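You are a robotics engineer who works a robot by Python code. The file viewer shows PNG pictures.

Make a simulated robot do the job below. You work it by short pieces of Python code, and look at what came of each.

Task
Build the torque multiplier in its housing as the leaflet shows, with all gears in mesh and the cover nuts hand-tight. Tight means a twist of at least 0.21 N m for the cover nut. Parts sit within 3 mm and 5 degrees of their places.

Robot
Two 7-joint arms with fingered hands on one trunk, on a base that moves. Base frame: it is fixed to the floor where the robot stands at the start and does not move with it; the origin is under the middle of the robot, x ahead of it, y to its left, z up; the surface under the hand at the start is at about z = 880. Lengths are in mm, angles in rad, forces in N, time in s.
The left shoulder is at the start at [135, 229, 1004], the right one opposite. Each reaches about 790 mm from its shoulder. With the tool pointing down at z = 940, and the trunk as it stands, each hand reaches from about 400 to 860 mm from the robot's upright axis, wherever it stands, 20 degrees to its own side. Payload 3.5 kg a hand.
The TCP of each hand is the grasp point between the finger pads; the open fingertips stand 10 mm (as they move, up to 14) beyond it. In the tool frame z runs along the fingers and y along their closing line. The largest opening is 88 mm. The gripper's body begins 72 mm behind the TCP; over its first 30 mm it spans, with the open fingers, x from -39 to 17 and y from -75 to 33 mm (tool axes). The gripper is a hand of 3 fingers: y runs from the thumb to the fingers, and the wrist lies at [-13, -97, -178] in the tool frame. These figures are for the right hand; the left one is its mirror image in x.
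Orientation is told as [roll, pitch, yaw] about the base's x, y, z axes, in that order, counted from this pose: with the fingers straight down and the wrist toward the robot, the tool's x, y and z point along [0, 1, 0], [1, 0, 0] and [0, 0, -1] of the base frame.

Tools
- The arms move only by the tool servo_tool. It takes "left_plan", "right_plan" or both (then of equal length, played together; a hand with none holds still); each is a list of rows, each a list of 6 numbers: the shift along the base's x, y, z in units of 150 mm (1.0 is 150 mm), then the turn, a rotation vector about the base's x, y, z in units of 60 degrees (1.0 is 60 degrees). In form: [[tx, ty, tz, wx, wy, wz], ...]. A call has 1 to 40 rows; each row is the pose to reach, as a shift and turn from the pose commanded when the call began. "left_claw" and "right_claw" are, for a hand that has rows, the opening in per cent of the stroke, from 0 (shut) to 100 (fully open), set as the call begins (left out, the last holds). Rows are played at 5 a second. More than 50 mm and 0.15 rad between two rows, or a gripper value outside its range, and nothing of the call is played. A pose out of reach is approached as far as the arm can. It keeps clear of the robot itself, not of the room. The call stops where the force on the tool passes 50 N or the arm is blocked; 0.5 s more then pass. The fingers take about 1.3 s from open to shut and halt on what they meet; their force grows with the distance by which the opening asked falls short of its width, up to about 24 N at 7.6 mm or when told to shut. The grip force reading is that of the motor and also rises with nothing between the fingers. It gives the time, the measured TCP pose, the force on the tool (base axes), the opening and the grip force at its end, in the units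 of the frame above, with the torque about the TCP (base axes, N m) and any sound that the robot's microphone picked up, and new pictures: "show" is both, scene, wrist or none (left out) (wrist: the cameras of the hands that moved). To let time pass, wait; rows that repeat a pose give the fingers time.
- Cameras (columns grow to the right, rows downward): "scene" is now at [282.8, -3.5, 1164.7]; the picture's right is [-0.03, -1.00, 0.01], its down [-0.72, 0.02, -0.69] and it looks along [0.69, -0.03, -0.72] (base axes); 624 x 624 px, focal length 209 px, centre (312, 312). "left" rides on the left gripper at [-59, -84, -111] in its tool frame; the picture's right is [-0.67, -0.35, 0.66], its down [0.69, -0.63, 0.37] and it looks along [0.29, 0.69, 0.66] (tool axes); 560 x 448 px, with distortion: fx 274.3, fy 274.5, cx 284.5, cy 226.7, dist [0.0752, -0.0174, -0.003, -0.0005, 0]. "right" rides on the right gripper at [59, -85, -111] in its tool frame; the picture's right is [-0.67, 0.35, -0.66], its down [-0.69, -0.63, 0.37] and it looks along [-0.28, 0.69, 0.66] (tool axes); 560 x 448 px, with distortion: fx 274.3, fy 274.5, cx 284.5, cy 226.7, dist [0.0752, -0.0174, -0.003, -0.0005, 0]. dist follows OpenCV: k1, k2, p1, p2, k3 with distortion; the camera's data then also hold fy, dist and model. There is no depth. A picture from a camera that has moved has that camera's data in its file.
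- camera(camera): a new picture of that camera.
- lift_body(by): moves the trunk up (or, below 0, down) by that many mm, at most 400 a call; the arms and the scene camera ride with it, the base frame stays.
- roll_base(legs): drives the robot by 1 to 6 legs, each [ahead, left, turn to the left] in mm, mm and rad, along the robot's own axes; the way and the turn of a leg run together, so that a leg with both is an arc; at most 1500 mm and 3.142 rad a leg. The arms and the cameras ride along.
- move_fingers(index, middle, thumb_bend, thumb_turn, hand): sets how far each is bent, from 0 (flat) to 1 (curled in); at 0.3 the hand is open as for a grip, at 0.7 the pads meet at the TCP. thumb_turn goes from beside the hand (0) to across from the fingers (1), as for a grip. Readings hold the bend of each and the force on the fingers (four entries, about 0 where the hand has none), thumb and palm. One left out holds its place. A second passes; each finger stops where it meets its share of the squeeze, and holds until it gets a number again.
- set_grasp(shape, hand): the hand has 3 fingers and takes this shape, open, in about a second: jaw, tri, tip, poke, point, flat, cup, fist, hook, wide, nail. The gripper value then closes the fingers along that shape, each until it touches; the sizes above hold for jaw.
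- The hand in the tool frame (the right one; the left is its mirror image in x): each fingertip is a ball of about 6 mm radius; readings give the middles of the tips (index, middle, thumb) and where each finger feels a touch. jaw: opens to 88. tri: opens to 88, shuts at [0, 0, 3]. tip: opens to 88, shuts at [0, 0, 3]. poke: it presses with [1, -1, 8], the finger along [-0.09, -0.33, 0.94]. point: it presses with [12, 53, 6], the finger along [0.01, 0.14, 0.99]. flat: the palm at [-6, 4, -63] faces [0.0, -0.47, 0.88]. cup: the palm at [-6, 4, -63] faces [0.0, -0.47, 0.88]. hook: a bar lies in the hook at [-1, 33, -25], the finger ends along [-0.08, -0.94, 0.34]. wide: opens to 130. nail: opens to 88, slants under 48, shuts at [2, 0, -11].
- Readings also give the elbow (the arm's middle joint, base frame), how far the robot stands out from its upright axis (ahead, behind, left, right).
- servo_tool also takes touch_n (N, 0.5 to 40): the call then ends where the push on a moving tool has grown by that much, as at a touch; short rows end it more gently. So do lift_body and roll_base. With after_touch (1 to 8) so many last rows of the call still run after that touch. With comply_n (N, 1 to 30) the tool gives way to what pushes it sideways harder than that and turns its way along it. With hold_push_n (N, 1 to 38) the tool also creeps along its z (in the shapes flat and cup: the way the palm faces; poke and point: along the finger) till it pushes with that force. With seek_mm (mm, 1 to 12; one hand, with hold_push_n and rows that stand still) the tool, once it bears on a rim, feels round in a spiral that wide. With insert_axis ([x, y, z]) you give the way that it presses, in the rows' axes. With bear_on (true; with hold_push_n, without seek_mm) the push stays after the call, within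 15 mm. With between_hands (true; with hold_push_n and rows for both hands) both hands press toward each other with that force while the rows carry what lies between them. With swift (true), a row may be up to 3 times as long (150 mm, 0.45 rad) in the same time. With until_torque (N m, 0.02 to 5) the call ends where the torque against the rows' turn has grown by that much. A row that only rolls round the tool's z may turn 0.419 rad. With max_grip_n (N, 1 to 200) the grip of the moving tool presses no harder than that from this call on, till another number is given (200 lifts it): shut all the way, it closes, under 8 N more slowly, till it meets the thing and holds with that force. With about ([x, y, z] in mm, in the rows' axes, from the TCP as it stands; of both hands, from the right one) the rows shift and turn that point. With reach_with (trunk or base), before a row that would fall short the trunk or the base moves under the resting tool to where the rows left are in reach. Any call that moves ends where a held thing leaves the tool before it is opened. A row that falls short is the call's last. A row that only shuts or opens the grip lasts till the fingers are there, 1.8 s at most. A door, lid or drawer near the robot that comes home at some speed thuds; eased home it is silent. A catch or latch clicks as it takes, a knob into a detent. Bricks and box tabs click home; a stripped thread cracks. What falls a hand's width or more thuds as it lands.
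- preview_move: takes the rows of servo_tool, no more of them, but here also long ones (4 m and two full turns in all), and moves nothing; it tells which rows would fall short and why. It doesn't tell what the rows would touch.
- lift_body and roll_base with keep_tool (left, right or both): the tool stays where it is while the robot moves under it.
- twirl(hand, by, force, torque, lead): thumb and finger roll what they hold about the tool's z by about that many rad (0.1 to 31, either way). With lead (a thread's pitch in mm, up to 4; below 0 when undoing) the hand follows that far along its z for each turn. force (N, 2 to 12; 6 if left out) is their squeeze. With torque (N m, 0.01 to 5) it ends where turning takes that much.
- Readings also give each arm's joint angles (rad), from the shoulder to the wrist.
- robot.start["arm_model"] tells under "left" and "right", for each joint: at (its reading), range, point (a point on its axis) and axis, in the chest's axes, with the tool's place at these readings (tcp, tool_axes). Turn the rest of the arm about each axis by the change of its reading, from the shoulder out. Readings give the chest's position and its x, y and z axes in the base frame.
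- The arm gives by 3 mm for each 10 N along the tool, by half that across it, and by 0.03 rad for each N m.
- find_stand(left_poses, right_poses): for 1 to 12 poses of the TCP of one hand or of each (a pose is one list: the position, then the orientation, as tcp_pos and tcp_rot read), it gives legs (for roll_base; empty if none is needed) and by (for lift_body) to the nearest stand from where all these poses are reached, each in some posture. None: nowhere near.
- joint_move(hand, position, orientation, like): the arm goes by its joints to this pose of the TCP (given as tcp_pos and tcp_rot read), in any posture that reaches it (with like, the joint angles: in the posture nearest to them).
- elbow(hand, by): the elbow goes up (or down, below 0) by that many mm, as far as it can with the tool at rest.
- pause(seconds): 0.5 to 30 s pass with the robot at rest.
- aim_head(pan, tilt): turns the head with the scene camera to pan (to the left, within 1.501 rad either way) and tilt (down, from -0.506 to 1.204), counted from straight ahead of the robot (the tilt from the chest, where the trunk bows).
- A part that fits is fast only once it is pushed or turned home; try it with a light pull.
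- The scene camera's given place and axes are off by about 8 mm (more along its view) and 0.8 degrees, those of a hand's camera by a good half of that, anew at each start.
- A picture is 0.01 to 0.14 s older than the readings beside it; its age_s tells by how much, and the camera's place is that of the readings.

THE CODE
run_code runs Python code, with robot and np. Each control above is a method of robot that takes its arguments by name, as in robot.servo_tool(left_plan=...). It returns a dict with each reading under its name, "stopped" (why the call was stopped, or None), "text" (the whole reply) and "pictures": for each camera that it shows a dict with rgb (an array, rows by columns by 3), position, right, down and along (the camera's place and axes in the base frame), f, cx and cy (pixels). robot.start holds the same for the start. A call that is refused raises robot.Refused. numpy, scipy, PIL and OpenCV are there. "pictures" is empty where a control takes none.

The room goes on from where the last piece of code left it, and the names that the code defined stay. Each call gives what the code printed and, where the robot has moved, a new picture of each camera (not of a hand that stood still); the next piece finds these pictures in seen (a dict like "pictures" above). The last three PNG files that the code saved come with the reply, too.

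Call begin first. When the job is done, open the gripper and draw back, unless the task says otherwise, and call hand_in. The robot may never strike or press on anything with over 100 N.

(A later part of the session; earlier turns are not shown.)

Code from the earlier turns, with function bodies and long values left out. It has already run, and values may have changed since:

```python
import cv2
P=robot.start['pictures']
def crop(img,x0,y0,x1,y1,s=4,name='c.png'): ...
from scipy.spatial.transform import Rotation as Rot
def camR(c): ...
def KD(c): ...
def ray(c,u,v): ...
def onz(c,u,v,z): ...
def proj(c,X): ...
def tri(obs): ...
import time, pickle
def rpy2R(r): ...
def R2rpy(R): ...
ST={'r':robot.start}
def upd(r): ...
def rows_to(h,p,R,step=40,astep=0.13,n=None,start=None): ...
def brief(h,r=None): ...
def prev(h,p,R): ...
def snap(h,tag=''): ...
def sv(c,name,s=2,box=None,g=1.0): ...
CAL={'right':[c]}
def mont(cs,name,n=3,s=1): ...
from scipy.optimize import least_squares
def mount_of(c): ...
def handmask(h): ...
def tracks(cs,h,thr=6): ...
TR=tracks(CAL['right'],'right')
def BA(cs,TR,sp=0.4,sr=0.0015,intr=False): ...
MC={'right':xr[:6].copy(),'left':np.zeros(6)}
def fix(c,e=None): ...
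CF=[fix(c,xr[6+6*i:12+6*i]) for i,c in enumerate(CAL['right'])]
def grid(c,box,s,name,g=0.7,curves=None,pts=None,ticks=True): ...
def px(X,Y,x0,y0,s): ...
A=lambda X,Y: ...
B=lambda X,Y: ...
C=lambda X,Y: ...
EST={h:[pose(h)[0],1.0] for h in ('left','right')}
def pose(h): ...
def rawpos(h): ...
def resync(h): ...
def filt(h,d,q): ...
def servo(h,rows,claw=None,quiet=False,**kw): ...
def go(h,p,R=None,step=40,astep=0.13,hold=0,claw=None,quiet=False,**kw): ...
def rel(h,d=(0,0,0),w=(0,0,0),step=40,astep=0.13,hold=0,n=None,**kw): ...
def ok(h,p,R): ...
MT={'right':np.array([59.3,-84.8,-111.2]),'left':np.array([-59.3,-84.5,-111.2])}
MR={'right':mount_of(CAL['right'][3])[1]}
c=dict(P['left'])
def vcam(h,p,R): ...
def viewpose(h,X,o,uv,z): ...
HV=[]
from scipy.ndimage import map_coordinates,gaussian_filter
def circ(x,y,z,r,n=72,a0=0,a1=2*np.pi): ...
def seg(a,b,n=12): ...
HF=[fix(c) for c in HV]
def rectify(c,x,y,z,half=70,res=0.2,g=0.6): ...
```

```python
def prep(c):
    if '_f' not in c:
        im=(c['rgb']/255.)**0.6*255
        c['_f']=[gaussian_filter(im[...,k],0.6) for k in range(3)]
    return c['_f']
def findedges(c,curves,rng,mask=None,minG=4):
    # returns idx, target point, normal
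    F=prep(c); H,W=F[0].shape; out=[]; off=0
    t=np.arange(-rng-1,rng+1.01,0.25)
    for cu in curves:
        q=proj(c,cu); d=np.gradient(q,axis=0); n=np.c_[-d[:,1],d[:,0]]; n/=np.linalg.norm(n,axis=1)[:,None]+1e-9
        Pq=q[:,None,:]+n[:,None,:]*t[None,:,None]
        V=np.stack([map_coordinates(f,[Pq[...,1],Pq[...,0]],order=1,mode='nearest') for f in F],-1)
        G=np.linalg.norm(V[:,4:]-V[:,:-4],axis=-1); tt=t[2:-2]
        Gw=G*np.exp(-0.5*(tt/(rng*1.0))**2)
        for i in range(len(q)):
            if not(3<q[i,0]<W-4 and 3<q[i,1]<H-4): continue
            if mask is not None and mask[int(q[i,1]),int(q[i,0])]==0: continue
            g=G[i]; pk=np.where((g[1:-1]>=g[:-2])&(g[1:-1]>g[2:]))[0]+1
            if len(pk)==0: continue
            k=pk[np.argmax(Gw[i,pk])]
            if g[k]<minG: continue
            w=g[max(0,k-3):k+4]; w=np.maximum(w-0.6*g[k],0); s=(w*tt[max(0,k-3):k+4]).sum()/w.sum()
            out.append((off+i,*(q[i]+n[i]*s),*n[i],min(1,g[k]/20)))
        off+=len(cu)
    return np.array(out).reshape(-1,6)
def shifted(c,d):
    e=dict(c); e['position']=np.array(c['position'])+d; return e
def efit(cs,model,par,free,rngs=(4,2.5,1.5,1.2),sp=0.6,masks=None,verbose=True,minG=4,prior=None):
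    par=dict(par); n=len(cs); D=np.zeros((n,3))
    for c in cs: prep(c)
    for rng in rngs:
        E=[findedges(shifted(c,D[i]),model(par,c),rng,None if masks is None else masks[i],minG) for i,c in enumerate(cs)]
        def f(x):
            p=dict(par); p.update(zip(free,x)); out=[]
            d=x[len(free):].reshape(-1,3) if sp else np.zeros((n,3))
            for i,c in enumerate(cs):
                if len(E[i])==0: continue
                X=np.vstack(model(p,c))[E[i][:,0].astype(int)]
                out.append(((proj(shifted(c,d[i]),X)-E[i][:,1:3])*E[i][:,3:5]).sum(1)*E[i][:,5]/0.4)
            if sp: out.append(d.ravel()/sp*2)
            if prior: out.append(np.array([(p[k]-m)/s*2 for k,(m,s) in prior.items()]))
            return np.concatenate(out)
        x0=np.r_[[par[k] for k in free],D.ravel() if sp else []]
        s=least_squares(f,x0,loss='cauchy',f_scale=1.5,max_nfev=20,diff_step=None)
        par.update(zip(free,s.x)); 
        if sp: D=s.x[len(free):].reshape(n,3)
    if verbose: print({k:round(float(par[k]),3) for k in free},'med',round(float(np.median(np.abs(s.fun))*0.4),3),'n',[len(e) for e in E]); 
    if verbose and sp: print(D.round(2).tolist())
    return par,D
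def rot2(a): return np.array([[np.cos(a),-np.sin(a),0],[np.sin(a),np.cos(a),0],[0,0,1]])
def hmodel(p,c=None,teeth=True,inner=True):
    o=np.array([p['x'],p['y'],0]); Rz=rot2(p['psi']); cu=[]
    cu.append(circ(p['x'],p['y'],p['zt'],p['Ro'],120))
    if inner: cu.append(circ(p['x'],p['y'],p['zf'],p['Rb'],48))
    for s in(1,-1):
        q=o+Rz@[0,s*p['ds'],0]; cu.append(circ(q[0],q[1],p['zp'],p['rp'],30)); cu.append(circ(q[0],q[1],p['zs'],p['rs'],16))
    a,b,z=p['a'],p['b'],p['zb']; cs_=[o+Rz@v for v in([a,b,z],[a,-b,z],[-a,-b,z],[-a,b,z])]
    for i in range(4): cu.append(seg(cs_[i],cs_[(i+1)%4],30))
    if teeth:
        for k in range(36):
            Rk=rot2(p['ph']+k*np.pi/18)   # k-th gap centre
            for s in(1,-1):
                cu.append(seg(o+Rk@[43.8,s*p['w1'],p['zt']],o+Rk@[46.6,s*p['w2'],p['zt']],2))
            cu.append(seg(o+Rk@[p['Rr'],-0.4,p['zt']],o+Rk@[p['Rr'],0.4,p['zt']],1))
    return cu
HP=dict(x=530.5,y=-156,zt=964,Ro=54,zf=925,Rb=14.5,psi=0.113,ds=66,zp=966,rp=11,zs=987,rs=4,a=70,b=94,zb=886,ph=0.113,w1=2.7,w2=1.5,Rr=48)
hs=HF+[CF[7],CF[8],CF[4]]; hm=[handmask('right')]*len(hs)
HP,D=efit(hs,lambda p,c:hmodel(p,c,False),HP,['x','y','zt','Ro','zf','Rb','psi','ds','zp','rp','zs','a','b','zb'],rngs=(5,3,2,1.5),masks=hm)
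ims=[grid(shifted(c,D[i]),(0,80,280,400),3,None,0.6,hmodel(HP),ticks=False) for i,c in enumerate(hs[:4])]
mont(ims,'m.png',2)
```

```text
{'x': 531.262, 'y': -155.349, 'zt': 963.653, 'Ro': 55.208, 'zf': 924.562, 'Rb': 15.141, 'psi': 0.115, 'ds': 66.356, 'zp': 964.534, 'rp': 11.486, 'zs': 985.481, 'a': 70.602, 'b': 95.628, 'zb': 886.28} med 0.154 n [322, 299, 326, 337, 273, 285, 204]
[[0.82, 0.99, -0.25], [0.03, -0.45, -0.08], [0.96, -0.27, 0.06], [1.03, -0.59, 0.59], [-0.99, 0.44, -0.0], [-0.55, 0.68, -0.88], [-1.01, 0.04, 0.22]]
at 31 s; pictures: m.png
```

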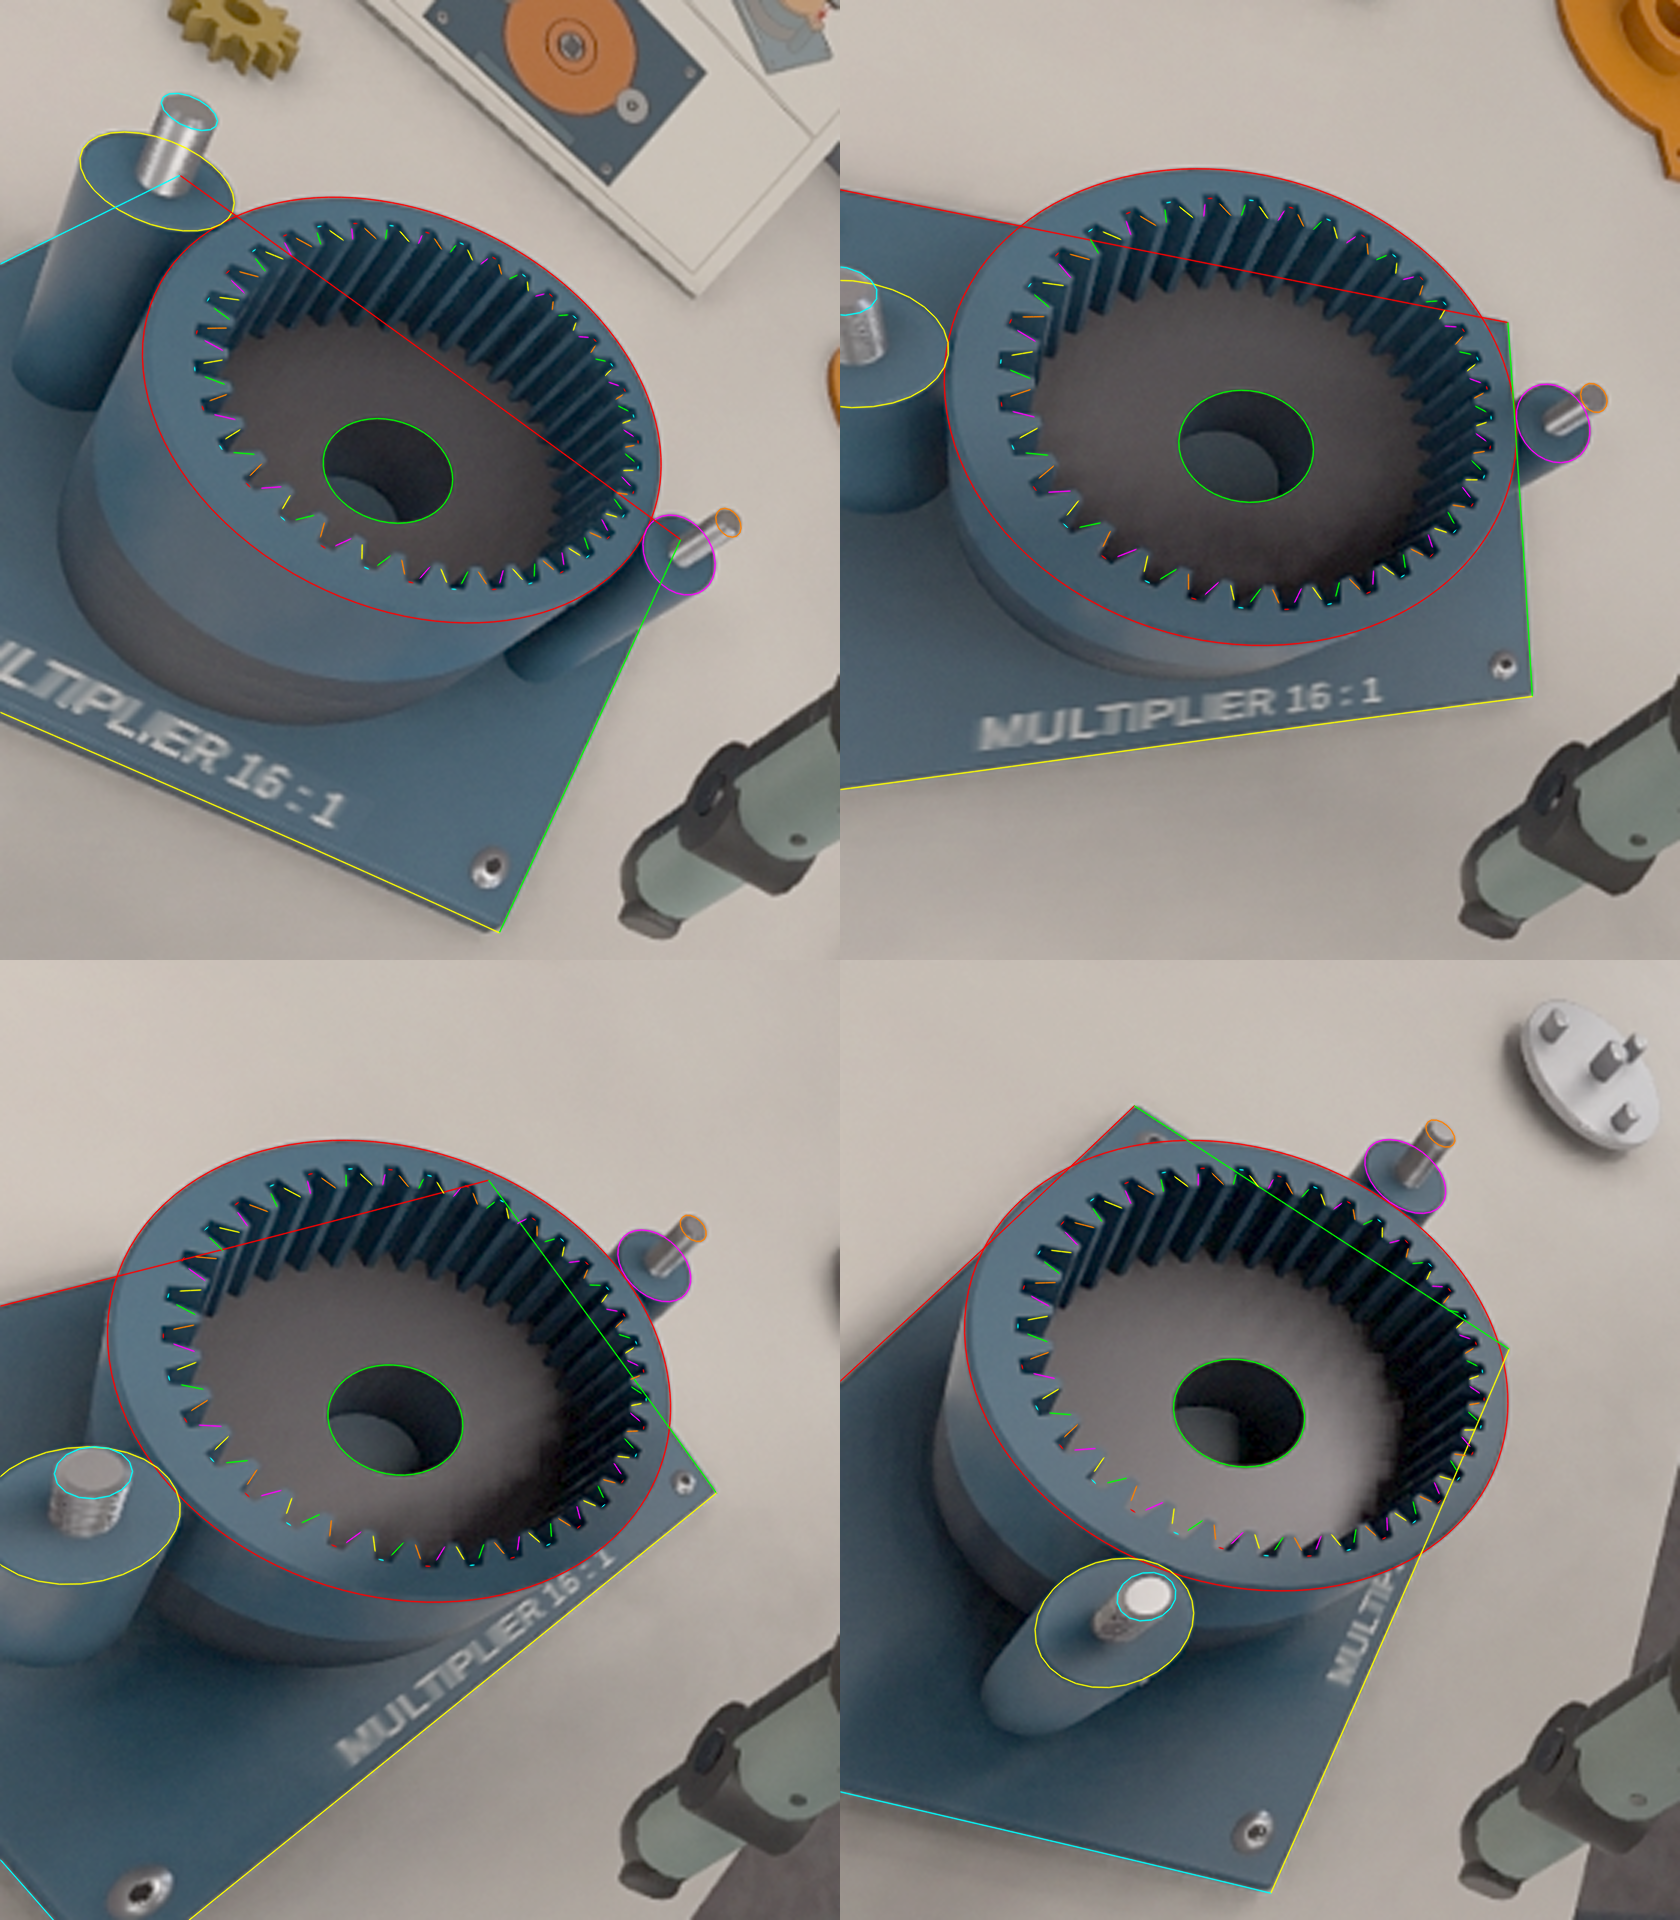

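```python
go('right',[480,-250,1040],[0,0,-0.6])
VB=[];VC=[]
for X,o,z,L in [([510,-415,900],[0,0,-1.1],975,VB),([510,-415,900],[0,0.15,-0.3],975,VB),([510,-415,900],[0,-0.35,0.2],965,VB),([800,-370,890],[0,0.1,0.2],990,VC),([800,-370,890],[0,0,-0.5],990,VC)]:
    p,R=viewpose('right',X,o,(170,225),z); print(p,ok('right',p,R))
    if ok('right',p,R):
        go('right',p,R,hold=2); L.append(snap('right','h'))
mont(VB+VC,'m.png')
```

```text
right t 33.2 pos [479.9, -250.8, 1042.1] rot [0.0, 0.001, -0.598] F [0.2, 0.0, -0.7] M [-0.03, -0.01, 0.0] w 87.9 gf 0.0 stop None
[ 446.88 -415.28  975.  ] True
right t 35.4 pos [446.5, -414.6, 975.3] rot [0.001, -0.003, -1.1] F [-0.7, 0.6, 0.5] M [0.02, -0.04, 0.02] w 87.9 gf 0.1 stop None
[ 478.57 -464.3   975.  ] True
right t 38.9 pos [479.9, -463.3, 974.7] rot [0.002, 0.151, -0.297] F [-0.5, -0.3, 0.2] M [0.02, 0.01, 0.0] w 87.9 gf 0.1 stop None
[ 464.69 -481.72  965.  ] False
[ 780.47 -431.5   990.  ] False
[ 734.91 -398.7   990.  ] True
right t 41.0 pos [734.3, -399.2, 989.5] rot [-0.004, 0.002, -0.501] F [0.3, -0.8, 0.2] M [-0.02, -0.02, 0.01] w 87.9 gf 0.0 stop None
at 41 s; pictures: scene, right, m.png
```

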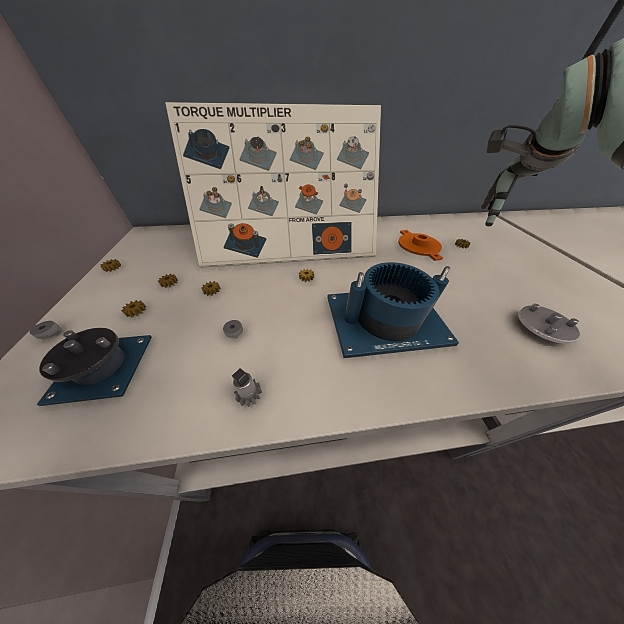

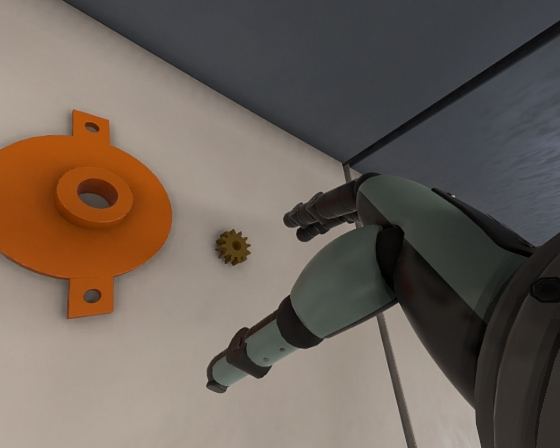

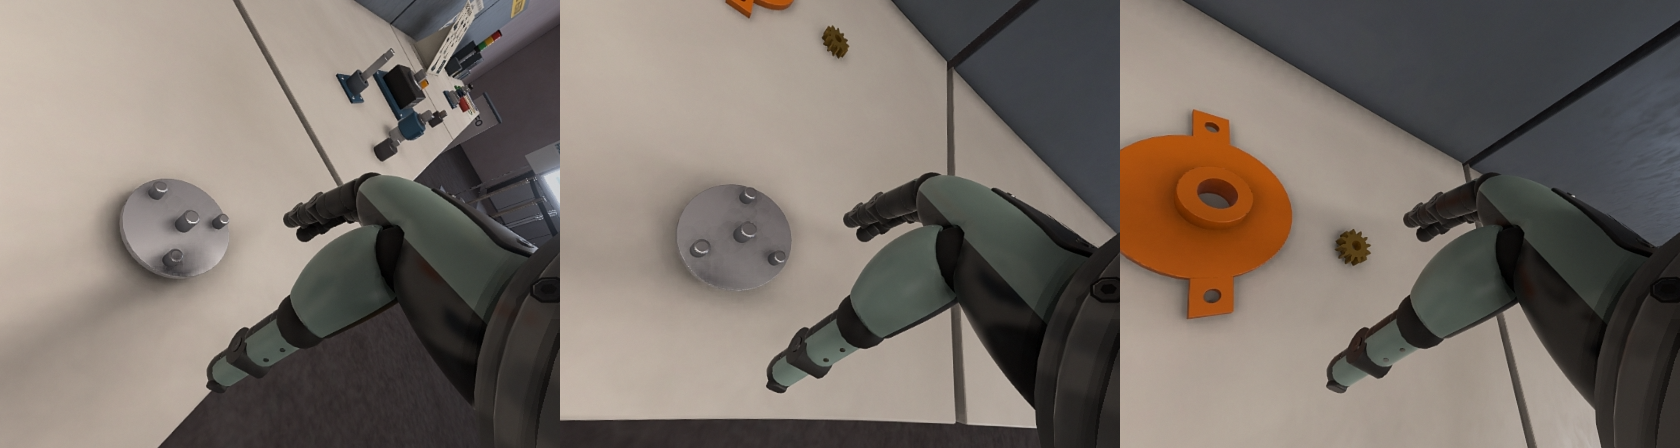

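```python
go('right',[560,-450,1050],[0,0,-0.3])
resync('left')
CAL['left']=[]
poses=[([560,160,1120],[0,-0.2,-0.1]),([660,170,1080],[0,-0.3,-0.3]),([660,100,1090],[-0.2,-0.4,0.0]),([620,140,1060],[0.25,-0.2,-0.2]),([560,210,1080],[-0.3,-0.2,-0.5]),([560,60,1060],[0.0,-0.1,0.3]),([540,-20,1060],[0,0,0.5]),([520,-80,1040],[0,0,0.1]),([540,-50,1040],[0,0,-0.5]),([580,-50,1040],[0,0,-1.1]),([500,-100,1040],[0,0.1,0.5])]
for p,o in poses:
    t=prev('left',p,o)
    if 'every row is in reach' not in t: print(p,o,t[:200]); continue
    go('left',p,o,hold=2); CAL['left'].append(snap('left','cal'))
mont(CAL['left'],'m.png',4,0.8)
```

```text
right t 43.4 pos [561.8, -449.0, 1048.7] rot [0.007, -0.001, -0.307] F [0.1, 0.5, -0.3] M [0.01, -0.03, 0.02] w 87.9 gf 0.0 stop None
left t 45.7 pos [557.0, 160.5, 1122.0] rot [0.003, -0.199, -0.1] F [0.0, -0.1, 0.5] M [-0.03, -0.01, 0.01] w 87.7 gf 0.2 stop None
left t 47.0 pos [659.0, 169.7, 1079.9] rot [-0.002, -0.303, -0.3] F [0.0, 0.2, 0.2] M [0.0, 0.03, 0.01] w 87.7 gf 0.0 stop None
left t 48.1 pos [660.1, 99.8, 1089.7] rot [-0.197, -0.4, -0.005] F [-0.7, 0.5, -0.2] M [0.02, -0.02, -0.01] w 87.7 gf 0.0 stop None
left t 49.4 pos [620.3, 142.2, 1060.9] rot [0.246, -0.202, -0.197] F [0.9, 0.4, -0.2] M [-0.01, -0.04, -0.02] w 87.7 gf 0.0 stop None
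left t 51.3 pos [558.9, 209.5, 1079.5] rot [-0.298, -0.201, -0.496] F [0.5, 0.5, 0.4] M [0.0, -0.03, -0.01] w 87.7 gf 0.0 stop None
left t 53.4 pos [559.5, 61.0, 1059.3] rot [-0.001, -0.093, 0.301] F [0.3, -0.5, 0.4] M [-0.04, -0.01, -0.04] w 87.7 gf 0.1 stop None
left t 54.5 pos [540.1, -21.5, 1059.8] rot [-0.002, 0.0, 0.495] F [0.1, -0.9, -0.1] M [0.01, -0.05, 0.0] w 87.7 gf 0.0 stop None
left t 56.0 pos [519.9, -81.1, 1041.3] rot [0.007, -0.002, 0.104] F [-0.6, 0.7, -0.4] M [-0.02, 0.02, 0.0] w 87.7 gf 0.1 stop None
left t 57.5 pos [539.3, -50.5, 1041.3] rot [0.0, -0.005, -0.497] F [0.2, -0.7, -0.4] M [-0.01, -0.01, 0.0] w 87.7 gf 0.0 stop None
left t 59.3 pos [580.0, -48.4, 1039.5] rot [-0.009, 0.007, -1.108] F [0.3, 0.0, 0.8] M [0.03, -0.02, -0.01] w 87.7 gf 0.1 stop None
left t 62.5 pos [501.5, -100.7, 1039.8] rot [0.005, 0.094, 0.502] F [-0.2, -0.9, 0.1] M [0.0, 0.01, 0.02] w 87.7 gf 0.1 stop None
at 62 s; pictures: scene, right, left, m.png
```

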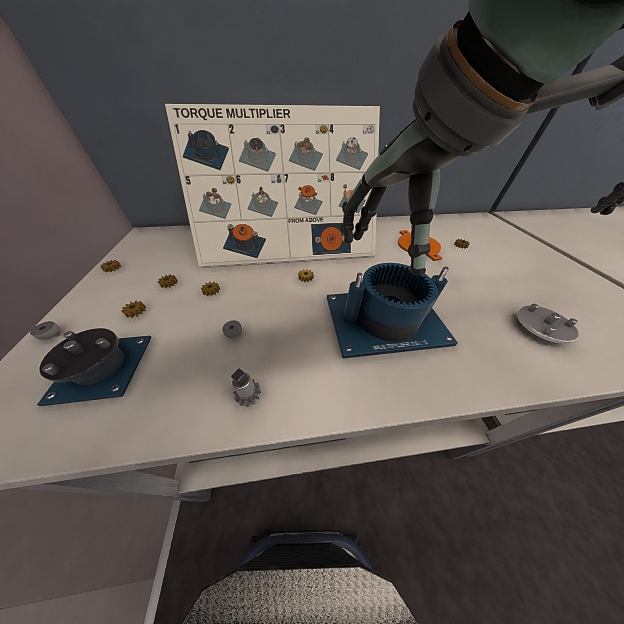

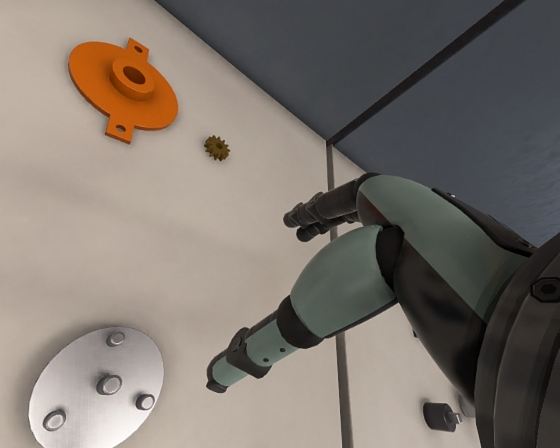

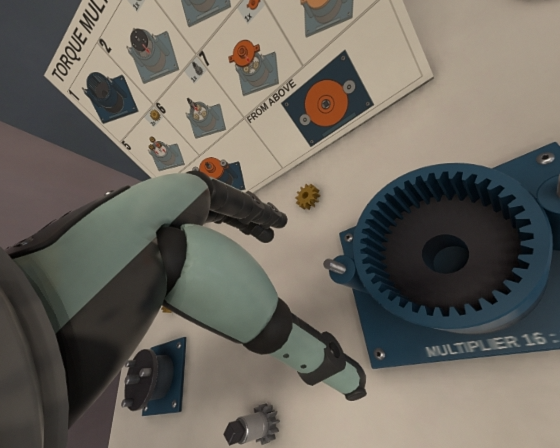

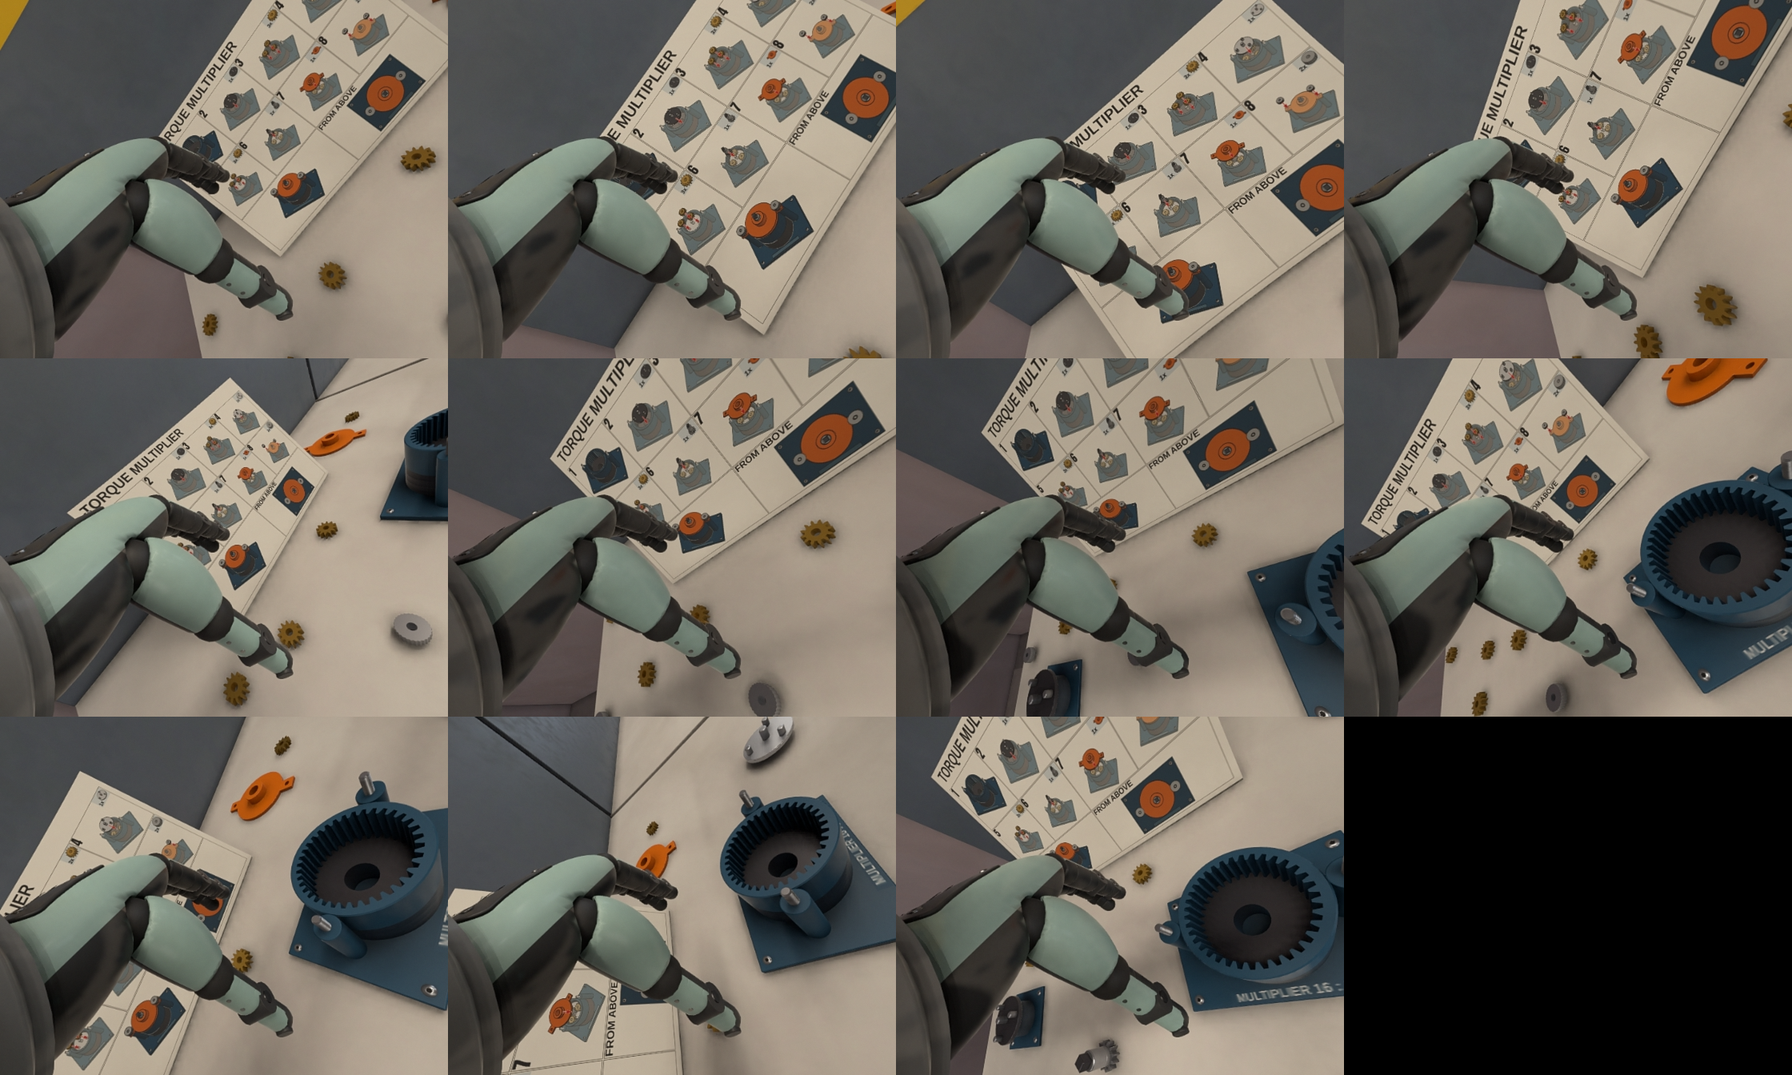

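```python
TL=tracks(CAL['left'],'left',7); print(len(TL),np.bincount([i for X,o in TL for i,_,_ in o]))
xl=BA(CAL['left'],TL); MC['left']=xl[:6].copy()
LF=[fix(c) for c in CAL['left']]
_,D=efit(LF[7:],hmodel,HP,['x','y','psi'],rngs=(5,3,2,1.5),masks=[handmask('left')]*4)
for h,L in (('left',CAL['left']),('right',CAL['right'][1:]+HV+VB)):
    T=np.array([mount_of(c)[0] for c in L]); print(h,T.mean(0),T.std(0))
```

```text
940 [570 558 480 464 317 447 408 402 153 116 330]
mount [-2.6  -0.26  0.38 -2.07  2.62  0.88] med res 0.0986254615893074 44
[[ 0.48 -0.24  0.64 -0.07  0.22  0.05]
 [-1.04  0.62 -0.03  0.19 -0.29 -0.09]
 [-0.01  0.14 -0.83 -0.4  -0.01 -0.09]
 [-0.22  0.14  0.33 -0.18  0.17 -0.35]
 [ 0.11 -0.07  0.3   0.22 -0.4  -0.49]
 [ 0.   -0.08 -0.62  0.04 -0.14  0.18]
 [ 0.16 -0.08  0.79  0.78  0.   -0.21]
 [-0.02  0.73 -0.15  0.25  0.69  0.22]
 [-0.03  0.1  -0.01 -0.14  0.72  0.17]
 [ 0.29 -0.35  0.15 -0.28 -0.4   0.21]
 [-0.1  -0.89 -1.03 -0.2  -0.28  0.31]]
{'x': 532.623, 'y': -155.184, 'psi': 0.112} med 0.369 n [553, 614, 635, 576]
[[-0.32, 0.48, -1.9], [0.31, 0.18, -2.24], [-0.31, -0.32, -2.58], [0.62, -1.03, -1.13]]
left [ -58.61  -84.08 -111.14] [0.65 0.54 0.66]
right [  58.84  -84.77 -111.37] [0.92 0.92 0.75]
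at 62 s; pictures: none, as the robot has not moved
```

```python
MT['left']=np.array([-58.75,-84.4,-111.25]); MT['right']=np.array([58.75,-84.6,-111.25])
HP,D=efit(hs,hmodel,HP,['x','y','zt','Ro','zf','Rb','psi','ds','zp','rp','zs','a','b','zb','ph','w1','w2','Rr'],rngs=(1.5,1.2),masks=hm)
_,DL=efit(LF[7:],hmodel,HP,[],rngs=(5,3,2,1.5,1.2),masks=[handmask('left')]*4,sp=3)
allc=CAL['right']+HV+CAL['left']; nR=len(CAL['right']); nL=nR+len(HV)
hidx=[nR,nR+1,nR+2,nR+3,7,8,4]+[nL+7,nL+8,nL+9,nL+10]
hcs=[shifted(c,D[i]) for i,c in enumerate(hs)]+[shifted(c,DL[i]) for i,c in enumerate(LF[7:])]
EE=[findedges(c,hmodel(HP),1.2,handmask(c['hand'])) for c in hcs]
T1=sorted(TR,key=lambda t:-len(t[1]))[:150]; T2=sorted(TL,key=lambda t:-len(t[1]))[:150]
TT=[(X,o) for X,o in T1]+[(X,[(i+nL,u,v) for i,u,v in o]) for X,o in T2]
ci=np.array([i for X,o in TT for i,_,_ in o]); pi_=np.array([k for k,(X,o) in enumerate(TT) for _ in o]); uv=np.array([(u,v) for X,o in TT for _,u,v in o])
n=len(allc); keys=['x','y','zt','Ro','zf','Rb','psi','ds','zp','rp','zs','a','b','zb','ph','w1','w2','Rr']
def fusedpos(c):
    p,R=c['tcp']; return 0.6*np.array(c['position'])+0.4*(p+R@MT[c['hand']])
Rc=np.array([camR(c) for c in allc]); Pc=np.array([fusedpos(c) for c in allc]); hh=np.array([c['hand']=='left' for c in allc]).astype(int); K,Dd=KD(allc[0])
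def pj(X,i,m,e):
    Xc=np.einsum('nij,nj->ni',Rc[i],X-Pc[i])
    Xc=Rot.from_rotvec(e[i,3:]/300).apply(Xc-[0,0,150])+[0,0,150]-e[i,:3]
    Xc=Rot.from_rotvec(m[hh[i],3:]/300).apply(Xc-m[hh[i],:3])
    x=Xc[:,0]/Xc[:,2];y=Xc[:,1]/Xc[:,2];r2=x*x+y*y;k=1+Dd[0]*r2+Dd[1]*r2*r2
    return np.c_[K[0,0]*(x*k+2*Dd[2]*x*y+Dd[3]*(r2+2*x*x))+K[0,2],K[1,1]*(y*k+Dd[2]*(r2+2*y*y)+2*Dd[3]*x*y)+K[1,2]]
ei=np.concatenate([np.full(len(E),i) for E,i in zip(EE,hidx)]); Eall=np.vstack(EE)
o1=12;o2=o1+6*n;o3=o2+len(keys)
def fJ(x):
    m=x[:12].reshape(2,6);e=x[o1:o2].reshape(n,6);p=dict(HP,**dict(zip(keys,x[o2:o3])));X=x[o3:].reshape(-1,3)
    r1=((pj(X[pi_],ci,m,e)-uv)/0.25).ravel()
    r2=((pj(np.vstack(hmodel(p))[Eall[:,0].astype(int)],ei,m,e)-Eall[:,1:3])*Eall[:,3:5]).sum(1)*Eall[:,5]/0.6
    rob=lambda r:np.sign(r)*np.sqrt(2*np.log1p(r*r/2))
    return np.r_[rob(r1),rob(r2),(e[:,:3]/0.45).ravel(),(e[:,3:]/300/0.0012).ravel()]
x=np.r_[MC['right'],MC['left'],np.zeros(6*n),[HP[k] for k in keys],np.array([X for X,o in TT]).ravel()]
def jac(x):
    f0=fJ(x);J=np.zeros((len(f0),len(x)))
    for k in range(o3):
        y=x.copy();y[k]+=1e-5;J[:,k]=(fJ(y)-f0)/1e-5
    for a in range(3):
        y=x.copy();y[o3+a::3]+=1e-5;d=(fJ(y)-f0)/1e-5
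        rr=np.arange(2*len(ci)); J[rr,o3+3*pi_[rr//2]+a]=d[rr]
    return f0,J
t0=time.time()
for it in range(25):
    f0,J=jac(x); H_=J.T@J; dx=-np.linalg.solve(H_+1e-4*np.eye(len(x)),J.T@f0)
    for s in(1,0.5,0.25,0.1,0.03):
        if (fJ(x+s*dx)**2).sum()<(f0**2).sum(): x=x+s*dx;break
    if it%5==0: print(it,(f0**2).sum(),s,time.time()-t0)
print(x[:12].reshape(2,6)); print(np.sqrt(np.diag(np.linalg.inv(H_)))[:12]); print(dict(zip(keys,x[o2:o3].round(3)))); print(x[o1:o2].reshape(n,6))
```

```text
{'x': 530.901, 'y': -155.386, 'zt': 964.494, 'Ro': 54.767, 'zf': 924.306, 'Rb': 15.159, 'psi': 0.116, 'ds': 66.416, 'zp': 964.39, 'rp': 11.481, 'zs': 985.344, 'a': 70.677, 'b': 95.747, 'zb': 886.039, 'ph': 0.115, 'w1': 2.603, 'w2': 1.879, 'Rr': 48.416} med 0.159 n [588, 585, 606, 622, 517, 562, 370]
[[0.22, 0.93, -0.14], [-0.33, -0.39, -0.17], [0.55, -0.19, 0.06], [0.67, -0.45, 0.8], [-1.49, 0.43, 0.1], [-1.32, 0.61, -0.63], [-1.42, -0.01, 0.16]]
{} med 0.243 n [550, 609, 622, 577]
[[-2.34, 0.22, -0.92], [-1.78, 0.21, -1.2], [-2.32, 0.25, -1.13], [-1.33, -1.44, 0.08]]
0 44874.72888842186 0.5 1.9241201877593994
5 6555.561510893254 1 11.536068677902222
10 4831.517396205732 0.25 21.987717866897583
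15 3657.57775209957 0.5 32.37786841392517
20 3447.4616268515247 0.25 42.379406452178955
[[ 4.06 -0.55 -3.72 -0.39  0.18 -0.37]
 [-2.22 -0.07  0.37 -1.59  2.69  0.95]]
[0.42 0.31 0.33 0.23 0.21 0.21 0.39 0.36 0.38 0.25 0.21 0.21]
{'x': np.float64(531.803), 'y': np.float64(-155.006), 'zt': np.float64(966.264), 'Ro': np.float64(54.372), 'zf': np.float64(926.376), 'Rb': np.float64(15.073), 'psi': np.float64(0.113), 'ds': np.float64(66.074), 'zp': np.float64(966.116), 'rp': np.float64(11.419), 'zs': np.float64(986.88), 'a': np.float64(70.244), 'b': np.float64(95.145), 'zb': np.float64(888.473), 'ph': np.float64(0.113), 'w1': np.float64(2.511), 'w2': np.float64(1.822), 'Rr': np.float64(48.162)}
[[ 0.9  -0.79 -0.16 -0.32 -0.29 -0.07]
 [ 0.26  0.69  0.32  0.22 -0.11  0.37]
 [-0.57  0.13  0.17 -0.07  0.07 -0.19]
 [-0.11  0.48  0.2   0.2   0.17  0.36]
 [ 0.05  0.04 -0.16 -0.06 -0.07  0.42]
 [-0.33  0.29  0.26  0.18  0.11  0.29]
 [ 0.44 -0.08 -0.53 -0.08  0.01 -0.43]
 [-0.09  0.29 -0.31 -0.31  0.15 -0.05]
 [-0.88 -0.38  0.57 -0.44 -0.39 -0.03]
 [ 0.04 -0.64 -0.08 -0.09 -0.1  -0.37]
 [ 0.34  0.24  0.29  0.39 -0.06 -0.16]
 [-0.05 -0.06  0.04  0.23  0.14 -0.01]
 [ 0.01 -0.21 -0.6   0.15  0.37 -0.13]
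 [ 0.18 -0.2   0.28 -0.04  0.01 -0.11]
 [-0.42  0.93  0.09  0.35 -0.06 -0.02]
 [ 0.05  0.03 -0.32 -0.18  0.11 -0.01]
 [-0.03 -0.24  0.25  0.01  0.08 -0.31]
 [ 0.29 -0.11 -0.01  0.17 -0.14 -0.37]
 [-0.06  0.07 -0.25  0.05 -0.11  0.16]
 [ 0.06  0.18  0.52  0.35 -0.32 -0.12]
 [-0.29  0.53 -0.12  0.4   0.39  0.02]
 [-0.13  0.04  0.16 -0.31  0.62  0.34]
 [ 0.43 -0.44  0.22 -0.46 -0.22  0.26]
 [-0.09 -0.78 -0.82 -0.33 -0.35  0.17]]
at 62 s; pictures: none, as the robot has not moved
```

```python
def fJ(x):
    m=x[:12].reshape(2,6);e=x[o1:o2].reshape(n,6);p=dict(HP,**dict(zip(keys,x[o2:o3])));X=x[o3:].reshape(-1,3)
    r1=((pj(X[pi_],ci,m,e)-uv)/0.25).ravel()
    r2=((pj(np.vstack(hmodel(p))[Eall[:,0].astype(int)],ei,m,e)-Eall[:,1:3])*Eall[:,3:5]).sum(1)*Eall[:,5]/0.6
    return np.r_[r1,r2,(e[:,:3]/0.45).ravel(),(e[:,3:]/300/0.0012).ravel()]
for it in range(8):
    f0,J=jac(x); w=1/(1+f0**2/2); w[-6*n:]=1; H_=J.T@(J*w[:,None]); dx=-np.linalg.solve(H_+1e-4*np.eye(len(x)),J.T@(w*f0)); x=x+dx
print(np.abs(dx[:12]).max()); print(x[:12].reshape(2,6)); print({k:round(float(v),3) for k,v in zip(keys,x[o2:o3])}); e=x[o1:o2].reshape(n,6); print(e.std(0))
MC['right']=x[:6].copy(); MC['left']=x[6:12].copy(); HP.update(zip(keys,map(float,x[o2:o3])))
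_fix=fix
def fix(c,e=None):
    d=dict(c)
    if 'tcp' in c: d['position']=fusedpos(c)
    d=_fix(d,e); d['raw']=c; return d
def shot(h,tag=''): return fix(snap(h,tag))
# views of the left parts
VA=[]
go('left',[480,100,1040],[0,0,0.3])
for X,o,z in [([445,290,920],[0,0,1.1],1000),([445,290,920],[0,0.15,0.3],1000),([445,290,920],[0,0,-0.3],1000)]:
    p,R=viewpose('left',X,o,(395,225),z); print(p,ok('left',p,R))
    if ok('left',p,R):
        go('left',p,R,hold=2); VA.append(shot('left','A'))
mont(VA,'m.png')
```

```text
2.964408601234301e-05
[[ 4.06 -0.55 -3.72 -0.39  0.18 -0.38]
 [-2.22 -0.07  0.37 -1.6   2.69  0.95]]
{'x': 531.801, 'y': -155.005, 'zt': 966.26, 'Ro': 54.372, 'zf': 926.373, 'Rb': 15.073, 'psi': 0.113, 'ds': 66.074, 'zp': 966.113, 'rp': 11.419, 'zs': 986.876, 'a': 70.244, 'b': 95.145, 'zb': 888.469, 'ph': 0.112, 'w1': 2.511, 'w2': 1.822, 'Rr': 48.162}
[0.35 0.42 0.34 0.26 0.24 0.24]
left t 64.1 pos [481.0, 99.2, 1040.6] rot [-0.006, 0.002, 0.302] F [0.4, 0.2, 0.0] M [0.03, -0.01, -0.01] w 87.7 gf 0.1 stop None
[ 381.24  282.54 1000.  ] False
[ 408.81  334.83 1000.  ] True
left t 66.0 pos [407.7, 335.4, 998.5] rot [0.011, 0.154, 0.296] F [-0.3, 0.1, 0.8] M [0.02, 0.0, 0.02] w 87.7 gf 0.1 stop None
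[ 426.81  351.57 1000.  ] True
left t 67.9 pos [427.3, 352.6, 1000.2] rot [-0.009, -0.005, -0.297] F [-0.3, -0.2, 0.4] M [-0.01, 0.02, 0.0] w 87.7 gf 0.0 stop None
at 68 s; pictures: scene, left, m.png
```

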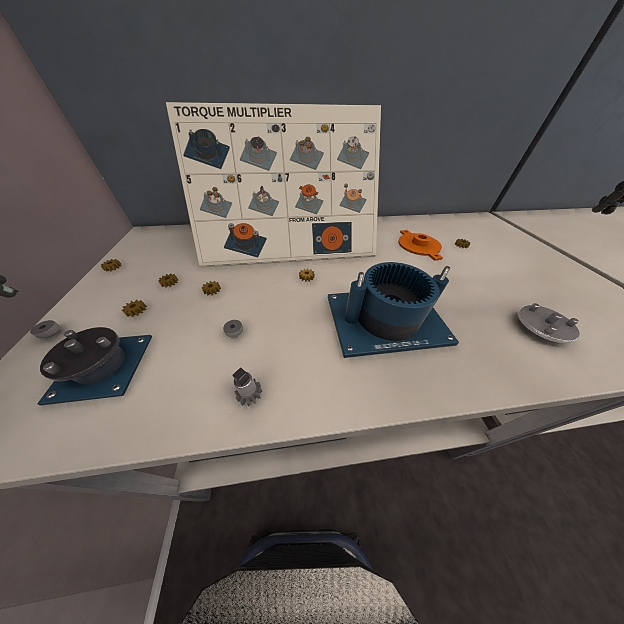

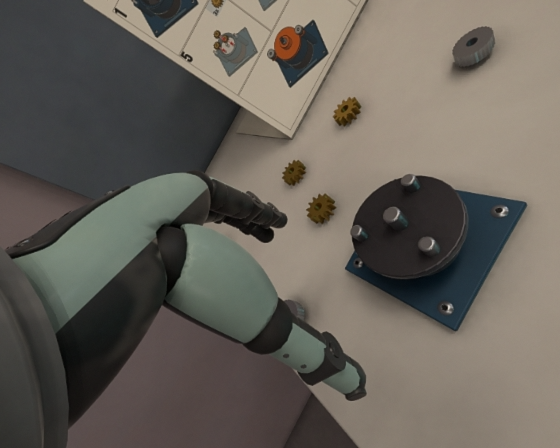

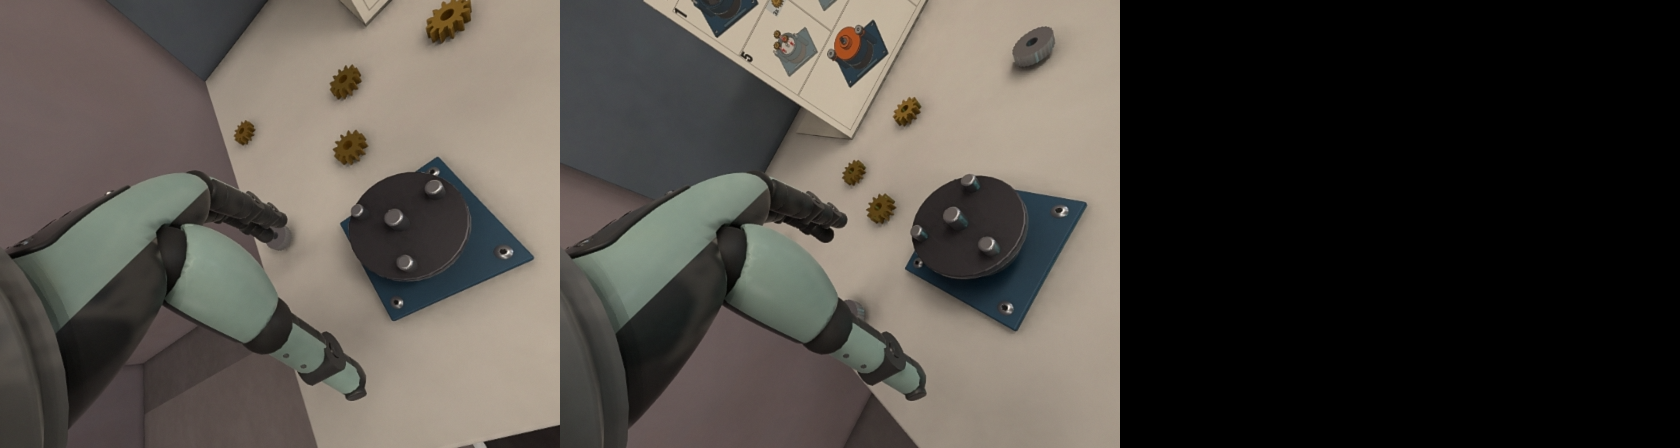

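```python
for X,o,z in [([445,290,920],[0,0,-0.8],1000),([445,290,920],[0,-0.2,0.7],1000)]:
    p,R=viewpose('left',X,o,(395,225),z); print(p,ok('left',p,R))
    if ok('left',p,R):
        go('left',p,R,hold=2); VA.append(shot('left','A'))
ims=[grid(c,(330,150,500,300),5,None,0.55) for c in VA]; mont(ims,'m.png',2)
```

```text
[ 458.56  352.75 1000.  ] True
left t 69.5 pos [458.0, 351.3, 999.1] rot [0.003, 0.007, -0.8] F [0.5, 0.9, -0.1] M [0.01, -0.01, -0.01] w 87.7 gf 0.0 stop None
[ 365.67  292.79 1000.  ] False
at 70 s; pictures: scene, left, m.png
```

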